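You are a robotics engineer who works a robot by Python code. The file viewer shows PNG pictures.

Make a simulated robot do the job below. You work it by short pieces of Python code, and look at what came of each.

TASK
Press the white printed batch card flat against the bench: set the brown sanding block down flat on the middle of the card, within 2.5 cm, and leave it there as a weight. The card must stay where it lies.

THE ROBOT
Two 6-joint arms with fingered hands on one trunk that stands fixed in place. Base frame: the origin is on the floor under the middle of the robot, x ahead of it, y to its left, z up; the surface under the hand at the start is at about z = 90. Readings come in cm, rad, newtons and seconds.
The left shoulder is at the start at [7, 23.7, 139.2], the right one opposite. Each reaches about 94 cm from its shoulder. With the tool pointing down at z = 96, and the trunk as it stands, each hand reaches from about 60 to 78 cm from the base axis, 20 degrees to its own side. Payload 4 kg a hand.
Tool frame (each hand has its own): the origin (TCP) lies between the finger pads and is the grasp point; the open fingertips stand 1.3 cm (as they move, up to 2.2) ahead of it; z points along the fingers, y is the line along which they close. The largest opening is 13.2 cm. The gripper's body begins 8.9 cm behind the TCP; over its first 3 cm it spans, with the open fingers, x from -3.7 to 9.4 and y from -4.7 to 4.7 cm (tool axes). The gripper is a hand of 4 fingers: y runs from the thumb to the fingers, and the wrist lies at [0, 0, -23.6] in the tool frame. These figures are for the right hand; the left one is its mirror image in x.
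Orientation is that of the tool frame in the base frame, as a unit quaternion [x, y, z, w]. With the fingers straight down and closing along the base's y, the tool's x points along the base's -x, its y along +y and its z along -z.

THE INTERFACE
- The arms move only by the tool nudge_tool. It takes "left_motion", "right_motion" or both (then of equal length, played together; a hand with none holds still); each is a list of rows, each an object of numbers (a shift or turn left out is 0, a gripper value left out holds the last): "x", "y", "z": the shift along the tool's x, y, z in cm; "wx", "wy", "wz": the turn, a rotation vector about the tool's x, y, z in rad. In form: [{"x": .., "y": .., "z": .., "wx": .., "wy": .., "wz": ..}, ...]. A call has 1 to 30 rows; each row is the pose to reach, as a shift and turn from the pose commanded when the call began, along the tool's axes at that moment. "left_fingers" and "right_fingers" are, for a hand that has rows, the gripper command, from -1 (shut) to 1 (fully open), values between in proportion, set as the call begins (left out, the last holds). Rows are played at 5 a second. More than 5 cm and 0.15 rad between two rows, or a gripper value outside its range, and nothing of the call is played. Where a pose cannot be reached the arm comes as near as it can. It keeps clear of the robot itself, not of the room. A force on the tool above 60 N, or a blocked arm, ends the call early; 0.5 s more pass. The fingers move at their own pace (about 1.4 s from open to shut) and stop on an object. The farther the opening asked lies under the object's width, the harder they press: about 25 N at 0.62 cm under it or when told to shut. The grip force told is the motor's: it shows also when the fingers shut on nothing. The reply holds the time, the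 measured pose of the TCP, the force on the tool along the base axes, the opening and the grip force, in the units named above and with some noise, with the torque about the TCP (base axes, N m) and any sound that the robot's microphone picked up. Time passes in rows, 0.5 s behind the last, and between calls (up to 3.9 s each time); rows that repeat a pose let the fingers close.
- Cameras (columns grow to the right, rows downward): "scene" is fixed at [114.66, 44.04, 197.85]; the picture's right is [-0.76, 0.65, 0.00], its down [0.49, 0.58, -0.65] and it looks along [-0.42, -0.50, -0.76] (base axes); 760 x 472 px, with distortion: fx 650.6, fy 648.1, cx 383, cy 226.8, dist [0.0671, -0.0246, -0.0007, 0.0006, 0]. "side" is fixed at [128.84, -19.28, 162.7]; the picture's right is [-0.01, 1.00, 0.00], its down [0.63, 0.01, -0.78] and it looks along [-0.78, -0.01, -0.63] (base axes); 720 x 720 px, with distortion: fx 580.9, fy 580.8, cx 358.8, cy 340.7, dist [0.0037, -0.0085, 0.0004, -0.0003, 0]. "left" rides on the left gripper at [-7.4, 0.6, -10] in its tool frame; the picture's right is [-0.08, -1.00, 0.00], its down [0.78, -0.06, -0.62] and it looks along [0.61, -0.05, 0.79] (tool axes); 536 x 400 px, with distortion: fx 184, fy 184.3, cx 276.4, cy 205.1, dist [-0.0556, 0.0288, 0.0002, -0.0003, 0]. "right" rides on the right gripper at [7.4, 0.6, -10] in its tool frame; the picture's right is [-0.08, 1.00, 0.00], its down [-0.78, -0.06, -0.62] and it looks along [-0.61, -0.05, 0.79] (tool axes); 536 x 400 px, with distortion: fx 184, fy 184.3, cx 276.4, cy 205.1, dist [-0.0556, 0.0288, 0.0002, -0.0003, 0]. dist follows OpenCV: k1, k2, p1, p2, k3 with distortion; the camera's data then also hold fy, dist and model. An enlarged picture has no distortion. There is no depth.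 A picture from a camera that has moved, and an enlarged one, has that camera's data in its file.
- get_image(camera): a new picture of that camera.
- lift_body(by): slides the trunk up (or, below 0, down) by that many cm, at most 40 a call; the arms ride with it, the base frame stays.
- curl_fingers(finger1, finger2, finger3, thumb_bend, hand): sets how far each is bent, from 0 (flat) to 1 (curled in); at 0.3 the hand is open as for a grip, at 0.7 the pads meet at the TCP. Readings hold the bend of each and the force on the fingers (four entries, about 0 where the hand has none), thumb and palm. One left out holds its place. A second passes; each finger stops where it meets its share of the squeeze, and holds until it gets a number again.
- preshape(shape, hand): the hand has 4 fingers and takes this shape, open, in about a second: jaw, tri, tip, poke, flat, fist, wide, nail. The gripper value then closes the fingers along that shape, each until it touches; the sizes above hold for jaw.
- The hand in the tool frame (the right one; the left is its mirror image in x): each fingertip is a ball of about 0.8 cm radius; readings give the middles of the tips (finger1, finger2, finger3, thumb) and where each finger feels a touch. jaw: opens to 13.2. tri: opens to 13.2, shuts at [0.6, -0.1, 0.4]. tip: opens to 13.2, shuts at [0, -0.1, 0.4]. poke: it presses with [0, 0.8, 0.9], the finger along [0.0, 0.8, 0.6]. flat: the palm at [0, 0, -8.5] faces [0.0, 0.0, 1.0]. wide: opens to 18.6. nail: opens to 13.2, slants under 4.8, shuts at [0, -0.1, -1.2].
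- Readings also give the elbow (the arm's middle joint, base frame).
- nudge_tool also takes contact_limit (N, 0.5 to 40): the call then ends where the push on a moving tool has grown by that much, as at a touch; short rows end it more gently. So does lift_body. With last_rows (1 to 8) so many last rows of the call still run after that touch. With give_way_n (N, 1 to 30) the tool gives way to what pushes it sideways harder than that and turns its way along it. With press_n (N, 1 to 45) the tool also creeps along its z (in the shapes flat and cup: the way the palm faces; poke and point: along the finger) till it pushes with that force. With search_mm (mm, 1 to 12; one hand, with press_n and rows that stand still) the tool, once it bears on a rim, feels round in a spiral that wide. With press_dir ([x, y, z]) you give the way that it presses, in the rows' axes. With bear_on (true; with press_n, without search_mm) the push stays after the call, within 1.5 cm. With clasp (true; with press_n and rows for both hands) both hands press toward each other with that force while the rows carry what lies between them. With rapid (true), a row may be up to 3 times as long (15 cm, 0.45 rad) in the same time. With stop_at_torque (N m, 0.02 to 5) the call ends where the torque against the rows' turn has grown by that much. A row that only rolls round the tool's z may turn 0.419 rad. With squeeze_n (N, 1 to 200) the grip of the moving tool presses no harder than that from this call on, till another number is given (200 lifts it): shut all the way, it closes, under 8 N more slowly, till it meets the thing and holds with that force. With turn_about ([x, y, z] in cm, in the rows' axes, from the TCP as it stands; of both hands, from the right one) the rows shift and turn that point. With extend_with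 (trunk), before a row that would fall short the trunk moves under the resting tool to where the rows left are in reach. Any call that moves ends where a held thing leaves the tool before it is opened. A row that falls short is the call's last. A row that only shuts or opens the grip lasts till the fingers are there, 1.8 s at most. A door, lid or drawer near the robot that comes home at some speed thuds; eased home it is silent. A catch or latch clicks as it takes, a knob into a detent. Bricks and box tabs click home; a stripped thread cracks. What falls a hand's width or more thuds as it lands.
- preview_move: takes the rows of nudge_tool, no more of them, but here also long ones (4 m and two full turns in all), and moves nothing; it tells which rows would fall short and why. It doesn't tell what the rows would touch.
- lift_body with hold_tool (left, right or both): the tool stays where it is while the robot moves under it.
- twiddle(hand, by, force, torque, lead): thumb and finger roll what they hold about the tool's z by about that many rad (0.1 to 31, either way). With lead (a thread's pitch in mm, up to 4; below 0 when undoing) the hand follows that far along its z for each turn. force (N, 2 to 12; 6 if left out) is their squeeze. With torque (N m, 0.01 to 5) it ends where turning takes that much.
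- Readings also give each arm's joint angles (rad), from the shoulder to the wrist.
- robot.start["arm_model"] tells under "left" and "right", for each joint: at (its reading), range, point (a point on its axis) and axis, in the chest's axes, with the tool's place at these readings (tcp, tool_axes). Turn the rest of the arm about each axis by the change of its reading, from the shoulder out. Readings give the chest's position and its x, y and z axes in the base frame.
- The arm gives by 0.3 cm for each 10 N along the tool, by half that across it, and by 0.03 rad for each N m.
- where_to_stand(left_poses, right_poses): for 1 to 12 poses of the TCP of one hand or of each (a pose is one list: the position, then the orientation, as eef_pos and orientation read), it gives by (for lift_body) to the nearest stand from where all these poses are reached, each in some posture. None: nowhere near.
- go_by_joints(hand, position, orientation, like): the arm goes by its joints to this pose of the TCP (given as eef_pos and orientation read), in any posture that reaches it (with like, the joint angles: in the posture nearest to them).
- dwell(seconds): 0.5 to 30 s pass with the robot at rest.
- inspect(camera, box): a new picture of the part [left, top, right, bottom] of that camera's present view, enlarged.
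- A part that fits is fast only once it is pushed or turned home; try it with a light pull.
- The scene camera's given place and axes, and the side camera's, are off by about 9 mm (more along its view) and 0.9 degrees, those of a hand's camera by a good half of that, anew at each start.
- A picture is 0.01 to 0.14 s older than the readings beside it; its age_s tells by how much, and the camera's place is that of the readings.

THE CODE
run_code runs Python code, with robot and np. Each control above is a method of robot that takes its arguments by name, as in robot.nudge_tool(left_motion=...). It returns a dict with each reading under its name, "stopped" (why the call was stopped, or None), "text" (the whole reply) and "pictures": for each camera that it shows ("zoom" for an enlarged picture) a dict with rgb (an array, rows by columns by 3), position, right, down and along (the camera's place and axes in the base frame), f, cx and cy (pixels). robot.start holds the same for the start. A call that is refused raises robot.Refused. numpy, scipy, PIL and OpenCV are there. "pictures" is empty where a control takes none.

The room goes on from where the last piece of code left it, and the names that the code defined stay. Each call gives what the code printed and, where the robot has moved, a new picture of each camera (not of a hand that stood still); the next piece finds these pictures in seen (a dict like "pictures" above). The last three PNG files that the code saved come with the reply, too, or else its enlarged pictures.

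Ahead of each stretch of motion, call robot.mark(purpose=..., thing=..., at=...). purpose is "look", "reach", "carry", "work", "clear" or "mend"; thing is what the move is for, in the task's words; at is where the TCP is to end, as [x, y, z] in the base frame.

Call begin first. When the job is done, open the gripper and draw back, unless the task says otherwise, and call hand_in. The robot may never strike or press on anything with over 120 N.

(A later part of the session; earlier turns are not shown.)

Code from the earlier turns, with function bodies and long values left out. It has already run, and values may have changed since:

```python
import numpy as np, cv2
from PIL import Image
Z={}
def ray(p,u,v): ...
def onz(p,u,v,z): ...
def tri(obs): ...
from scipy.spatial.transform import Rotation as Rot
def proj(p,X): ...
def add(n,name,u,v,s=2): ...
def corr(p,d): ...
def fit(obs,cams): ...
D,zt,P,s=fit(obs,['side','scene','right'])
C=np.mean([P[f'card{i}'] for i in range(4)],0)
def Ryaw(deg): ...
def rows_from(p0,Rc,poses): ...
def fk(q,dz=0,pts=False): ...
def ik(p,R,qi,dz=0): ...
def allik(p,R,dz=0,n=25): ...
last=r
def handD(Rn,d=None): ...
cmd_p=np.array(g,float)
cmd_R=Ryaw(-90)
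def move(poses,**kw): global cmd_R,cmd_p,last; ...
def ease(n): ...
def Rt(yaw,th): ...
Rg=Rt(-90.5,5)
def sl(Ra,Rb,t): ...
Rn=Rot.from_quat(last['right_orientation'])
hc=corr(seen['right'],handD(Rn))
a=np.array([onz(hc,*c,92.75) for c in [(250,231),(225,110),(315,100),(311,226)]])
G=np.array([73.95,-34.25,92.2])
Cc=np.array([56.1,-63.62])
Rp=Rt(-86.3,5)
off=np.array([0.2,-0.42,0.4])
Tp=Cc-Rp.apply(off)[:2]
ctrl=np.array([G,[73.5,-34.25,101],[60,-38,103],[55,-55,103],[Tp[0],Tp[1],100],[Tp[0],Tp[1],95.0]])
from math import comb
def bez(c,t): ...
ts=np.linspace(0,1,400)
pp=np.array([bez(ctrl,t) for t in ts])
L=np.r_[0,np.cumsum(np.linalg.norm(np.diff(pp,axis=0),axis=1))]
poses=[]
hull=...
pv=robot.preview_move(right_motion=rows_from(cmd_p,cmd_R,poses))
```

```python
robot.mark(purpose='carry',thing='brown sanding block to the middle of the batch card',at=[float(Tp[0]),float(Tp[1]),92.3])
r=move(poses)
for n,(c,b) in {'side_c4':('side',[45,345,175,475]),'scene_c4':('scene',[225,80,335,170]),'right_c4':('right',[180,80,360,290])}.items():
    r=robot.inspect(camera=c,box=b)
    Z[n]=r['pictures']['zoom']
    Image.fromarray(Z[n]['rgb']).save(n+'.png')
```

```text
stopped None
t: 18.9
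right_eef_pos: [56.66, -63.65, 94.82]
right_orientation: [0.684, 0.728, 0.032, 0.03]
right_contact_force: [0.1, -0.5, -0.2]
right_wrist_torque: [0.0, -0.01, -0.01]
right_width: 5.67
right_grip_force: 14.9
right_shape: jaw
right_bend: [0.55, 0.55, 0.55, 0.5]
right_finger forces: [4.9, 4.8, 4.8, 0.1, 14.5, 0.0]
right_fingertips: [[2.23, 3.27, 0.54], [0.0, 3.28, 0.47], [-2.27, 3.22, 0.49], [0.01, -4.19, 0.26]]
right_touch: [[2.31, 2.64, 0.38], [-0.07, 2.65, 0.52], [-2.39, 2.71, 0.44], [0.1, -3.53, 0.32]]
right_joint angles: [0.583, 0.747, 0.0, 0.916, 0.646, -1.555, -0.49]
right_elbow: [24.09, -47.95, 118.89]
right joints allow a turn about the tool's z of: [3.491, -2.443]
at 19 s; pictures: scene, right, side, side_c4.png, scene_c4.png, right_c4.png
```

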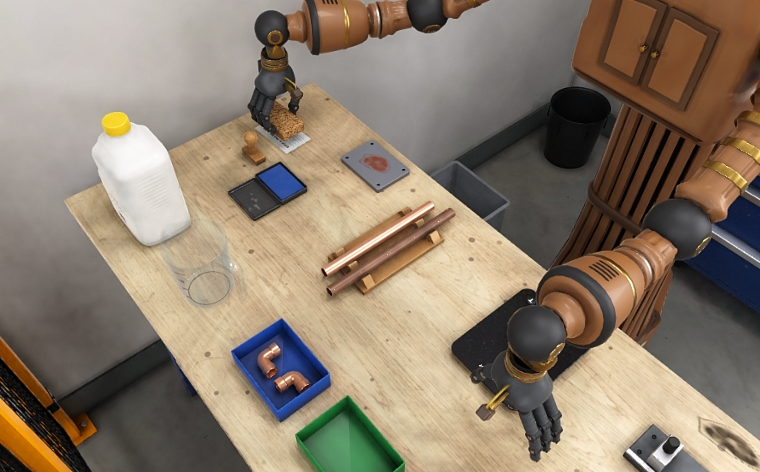

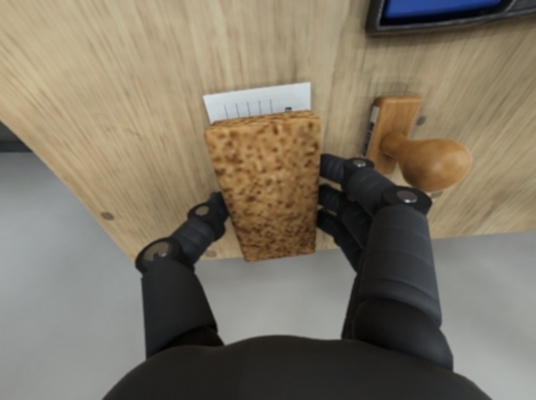

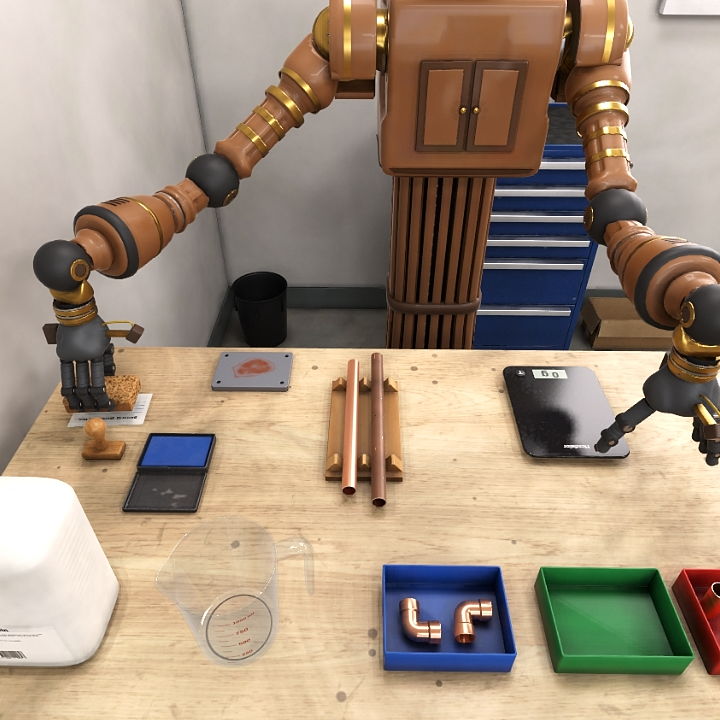

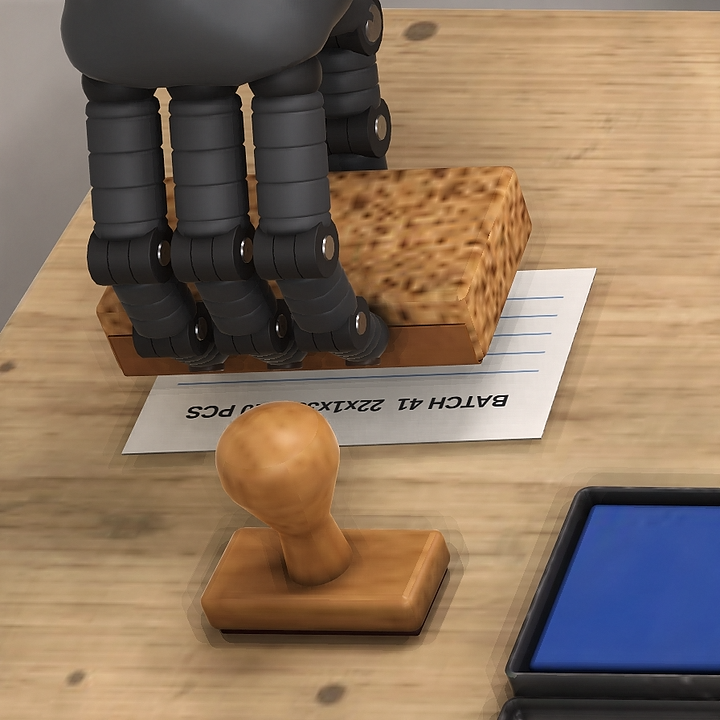

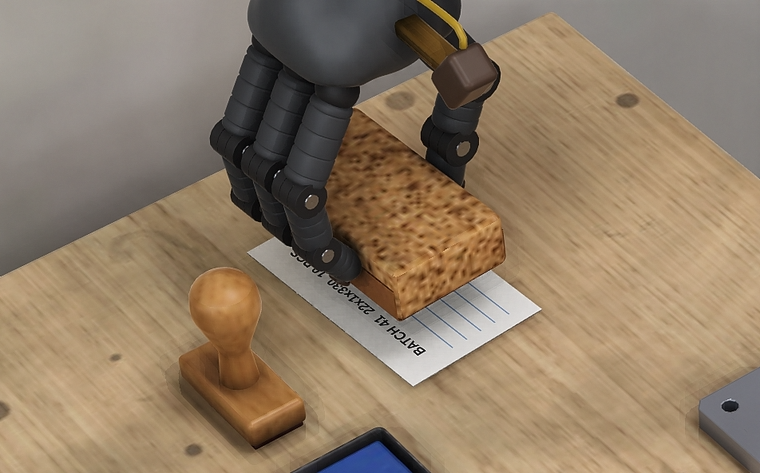

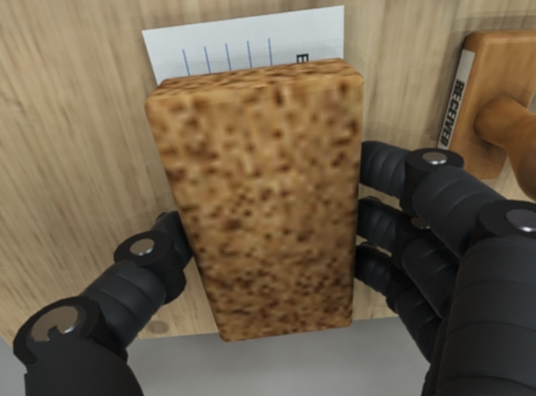

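```python
s4=corr(Z['side_c4'],D['side']);c4=corr(Z['scene_c4'],D['scene'])
k1=onz(s4,596,268,zt);k2=onz(s4,541,438,zt);k3=onz(s4,122,454,zt);print(k1,k2,k3,(k1+k3)/2)
b1=tri([(s4,514,166),(c4,502,216)])[0];b2=tri([(s4,462,300),(c4,396,277)])[0];b3=onz(s4,96,309,b2[2]);print(b1,b2,b3,(b1+b3)/2)
err=((k1+k3)/2-(b1+b3)/2)[:2];print('err',err)
if np.linalg.norm(err)<1:
    E=np.r_[cmd_p[:2]+err,91.9]
    P0=cmd_p.copy()
    poses=[(np.r_[P0[:2]+err*min(1,(i+1)/3),z],Rp) for i,z in enumerate([94.5,94.0,93.5,93.1,92.85,92.65,92.5,92.35,92.2,92.05,91.9])]
    robot.mark(purpose='carry',thing='brown sanding block onto the middle of the batch card',at=[float(E[0]),float(E[1]),92.3])
    r=move(poses,contact_limit=3)
```

```text
[ 51.76 -57.58  90.12] [ 59.38 -57.07  90.12] [ 60.23 -69.73  90.12] [ 56.   -63.66  90.12]
[ 52.66 -58.78  95.39] [ 58.7  -58.46  95.36] [ 59.25 -69.29  95.36] [ 55.96 -64.04  95.38]
err [0.04 0.38]
stopped stopped in row 10 (right hand): the force on the tool changed by as much as was asked; the commanded pose now lies on the row's line, as far along as the tool got
t: 21.4
right_eef_pos: [56.62, -63.29, 92.31]
right_orientation: [0.684, 0.728, 0.033, 0.03]
right_contact_force: [1.0, -0.2, 1.8]
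right_wrist_torque: [-0.01, 0.05, 0.0]
right_width: 5.67
right_grip_force: 15.1
right_shape: jaw
right_bend: [0.55, 0.55, 0.55, 0.5]
right_finger forces: [5.4, 5.0, 5.1, 0.0, 15.0, 0.0]
right_fingertips: [[2.25, 3.18, 0.53], [0.0, 3.28, 0.47], [-2.27, 3.22, 0.49], [0.01, -4.19, 0.26]]
right_touch: [[2.31, 2.75, 0.43], [-0.03, 2.69, 0.57], [-2.3, 2.7, 0.36], [-0.01, -3.57, 0.44]]
right_joint angles: [0.578, 0.721, 0.0, 0.864, 0.628, -1.501, -0.506]
right_elbow: [24.33, -47.22, 118.36]
right joints allow a turn about the tool's z of: [3.491, -2.443]
stopped in row 10 (right hand): the force on the tool changed by as much as was asked; the commanded pose now lies on the row's line, as far along as the tool got
at 21 s; pictures: scene, right, side
```

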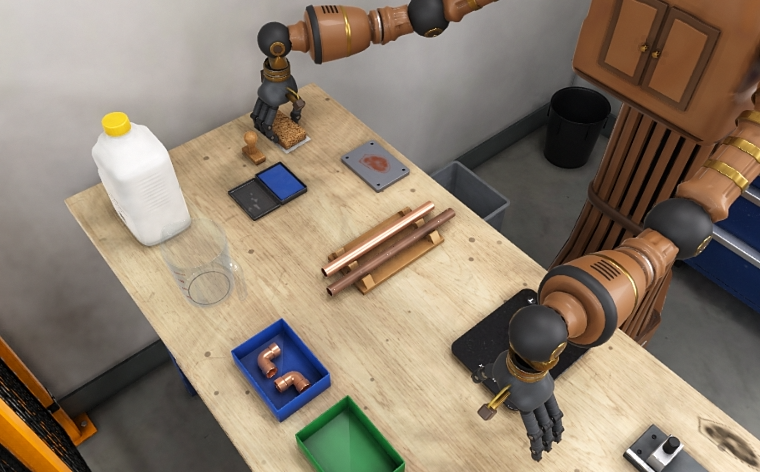

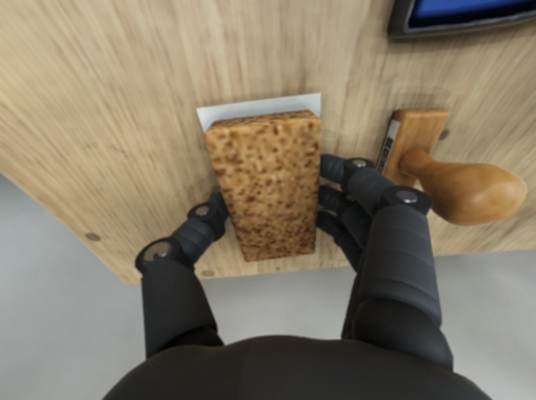

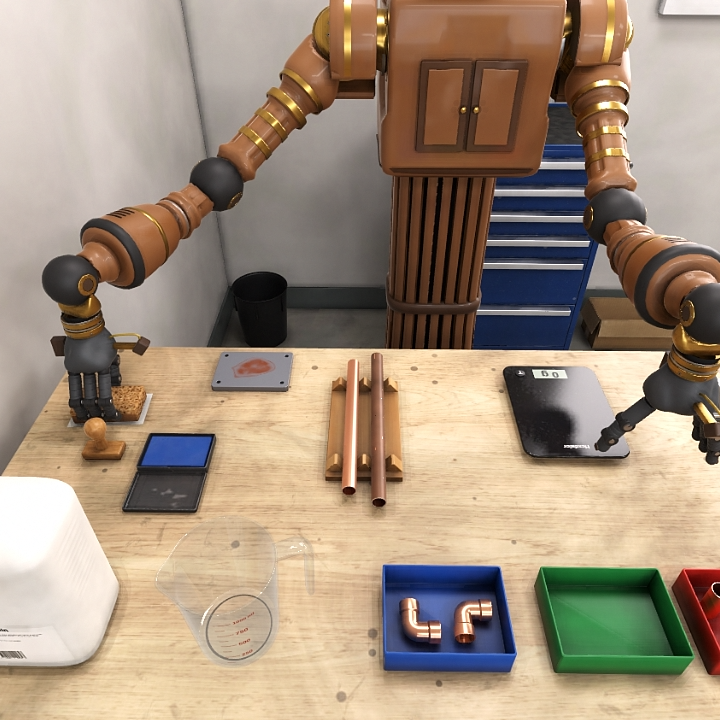

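```python
P0=cmd_p.copy();R1=cmd_R
end=np.array([52.5,-59.5,106.5])
ctrl=np.array([P0,P0+[0,0,7],P0+[-.5,.5,12],end])
poses=[(P0,R1)]*4+[(bez(ctrl,t),R1) for t in ease(10)]
pv=robot.preview_move(right_motion=rows_from(cmd_p,cmd_R,poses));print(pv['text'])
if 'every row is in reach' in pv['text']:
    robot.mark(purpose='clear',thing='brown sanding block',at=list(map(float,end)))
    r=move(poses,right_fingers=0.22)
    for n,(c,b) in {'side_c5':('side',[55,365,175,485]),'scene_c5':('scene',[230,100,330,175]),'right_c5':('right',[230,70,420,260])}.items():
        r=robot.inspect(camera=c,box=b)
        Z[n]=r['pictures']['zoom']
        Image.fromarray(Z[n]['rgb']).save(n+'.png')
```

```text
every row is in reach
right fingertips at the last pose, as now bent (base frame): [[55.5, -57.1, 106.4], [55.7, -59.4, 106.4], [55.9, -61.7, 106.4], [48.3, -59.9, 106.0]]
stopped None
t: 25.4
right_eef_pos: [52.5, -59.63, 106.53]
right_orientation: [0.684, 0.728, 0.032, 0.031]
right_contact_force: [-0.6, -0.8, 0.2]
right_wrist_torque: [0.01, -0.01, -0.02]
right_width: 7.92
right_grip_force: 0.0
right_shape: jaw
right_bend: [0.46, 0.46, 0.46, 0.46]
right_finger forces: [0.1, 0.0, 0.0, 0.0, 0.0, 0.0]
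right_fingertips: [[2.28, 4.81, 0.49], [-0.06, 4.77, 0.41], [-2.33, 4.87, 0.45], [0.04, -5.1, 0.26]]
right_joint angles: [0.393, 0.965, 0.0, 1.428, 0.937, -1.791, -0.182]
right_elbow: [17.54, -53.3, 121.32]
right joints allow a turn about the tool's z of: [3.142, -2.793]
at 25 s; pictures: scene, right, side, side_c5.png, scene_c5.png, right_c5.png
```

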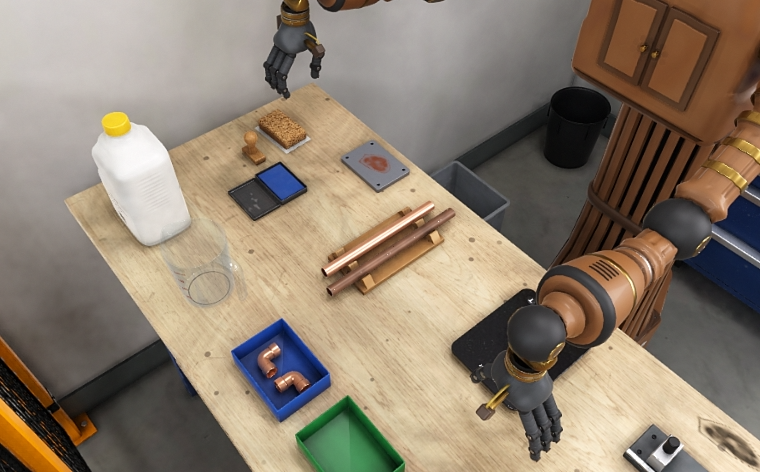

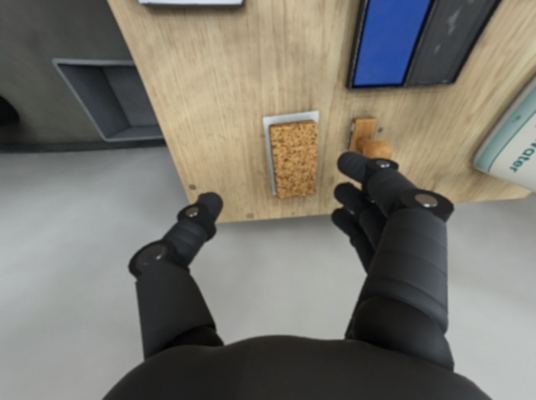

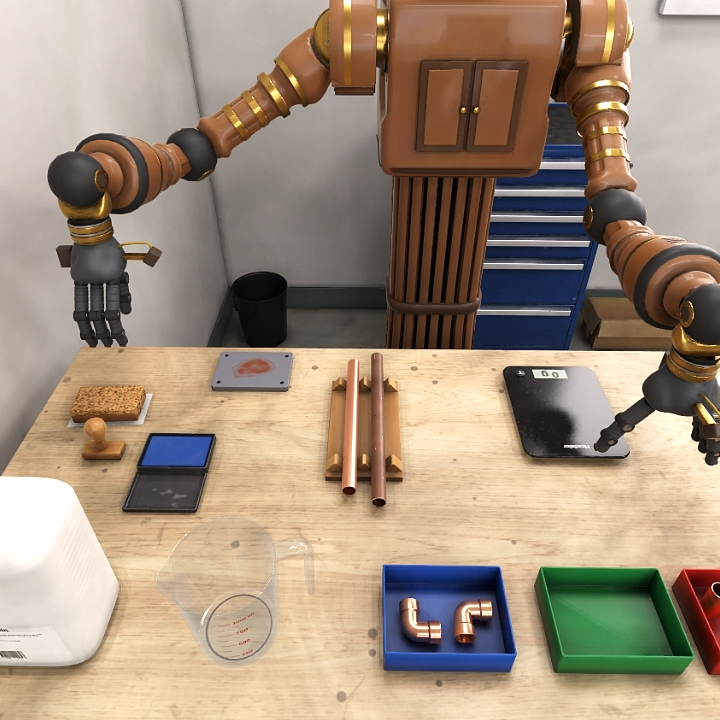

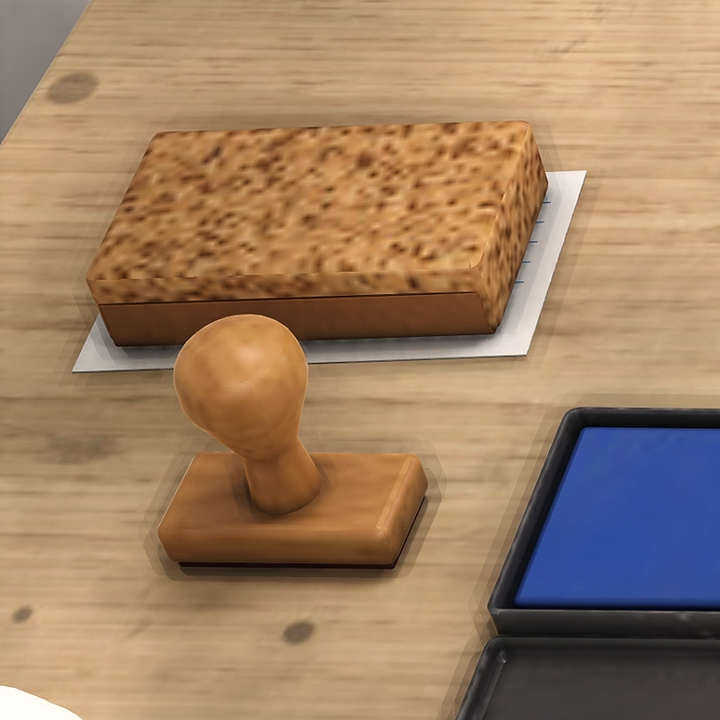

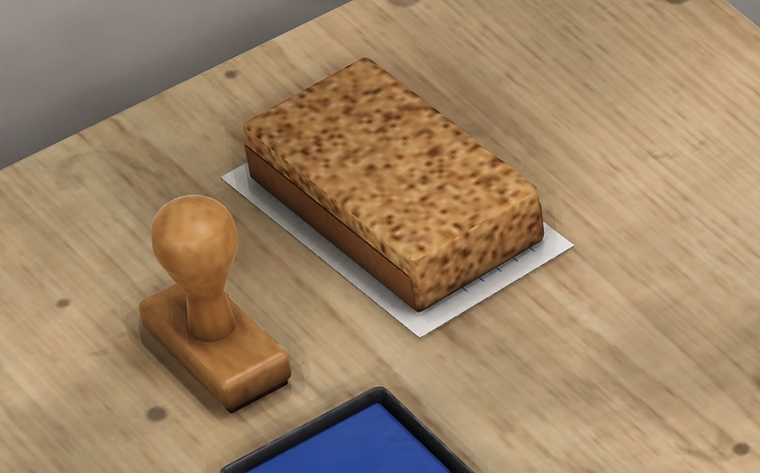

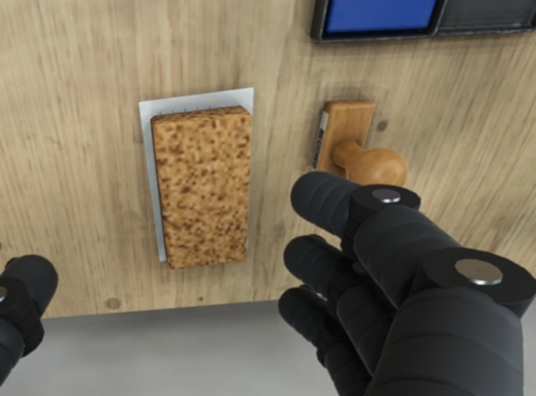

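```python
s5=corr(Z['side_c5'],D['side']);c5=corr(Z['scene_c5'],D['scene'])
bt=np.array([tri([(s5,*a),(c5,*b)])[0] for a,b in [((154,131),(365,56)),((529,120),(538,189)),((479,268),(411,260)),((86,277),(243,125))]])
kc=np.array([tri([(s5,*a),(c5,*b)])[0] for a,b in [((587,170),(574,244)),((527,355),(420,337)),((72,372),(220,177))]])
print(bt,bt.mean(0));print(kc,(kc[0]+kc[2])/2,'start',C)
print('offset',np.linalg.norm((bt.mean(0)-(kc[0]+kc[2])/2)[:2]))
```

```text
[[ 53.34 -69.21  93.  ]
 [ 52.67 -58.36  92.98]
 [ 58.86 -57.89  93.13]
 [ 59.34 -68.8   92.98]] [ 56.05 -63.56  93.02]
[[ 51.87 -57.49  90.25]
 [ 59.45 -57.01  90.2 ]
 [ 60.31 -69.68  90.21]] [ 56.09 -63.59  90.23] start [ 56.05 -63.63  90.15]
offset 0.04250000000000607
at 25 s; pictures: none, as the robot has not moved
```

Request:
hand_in()

```text
Handed in.
```

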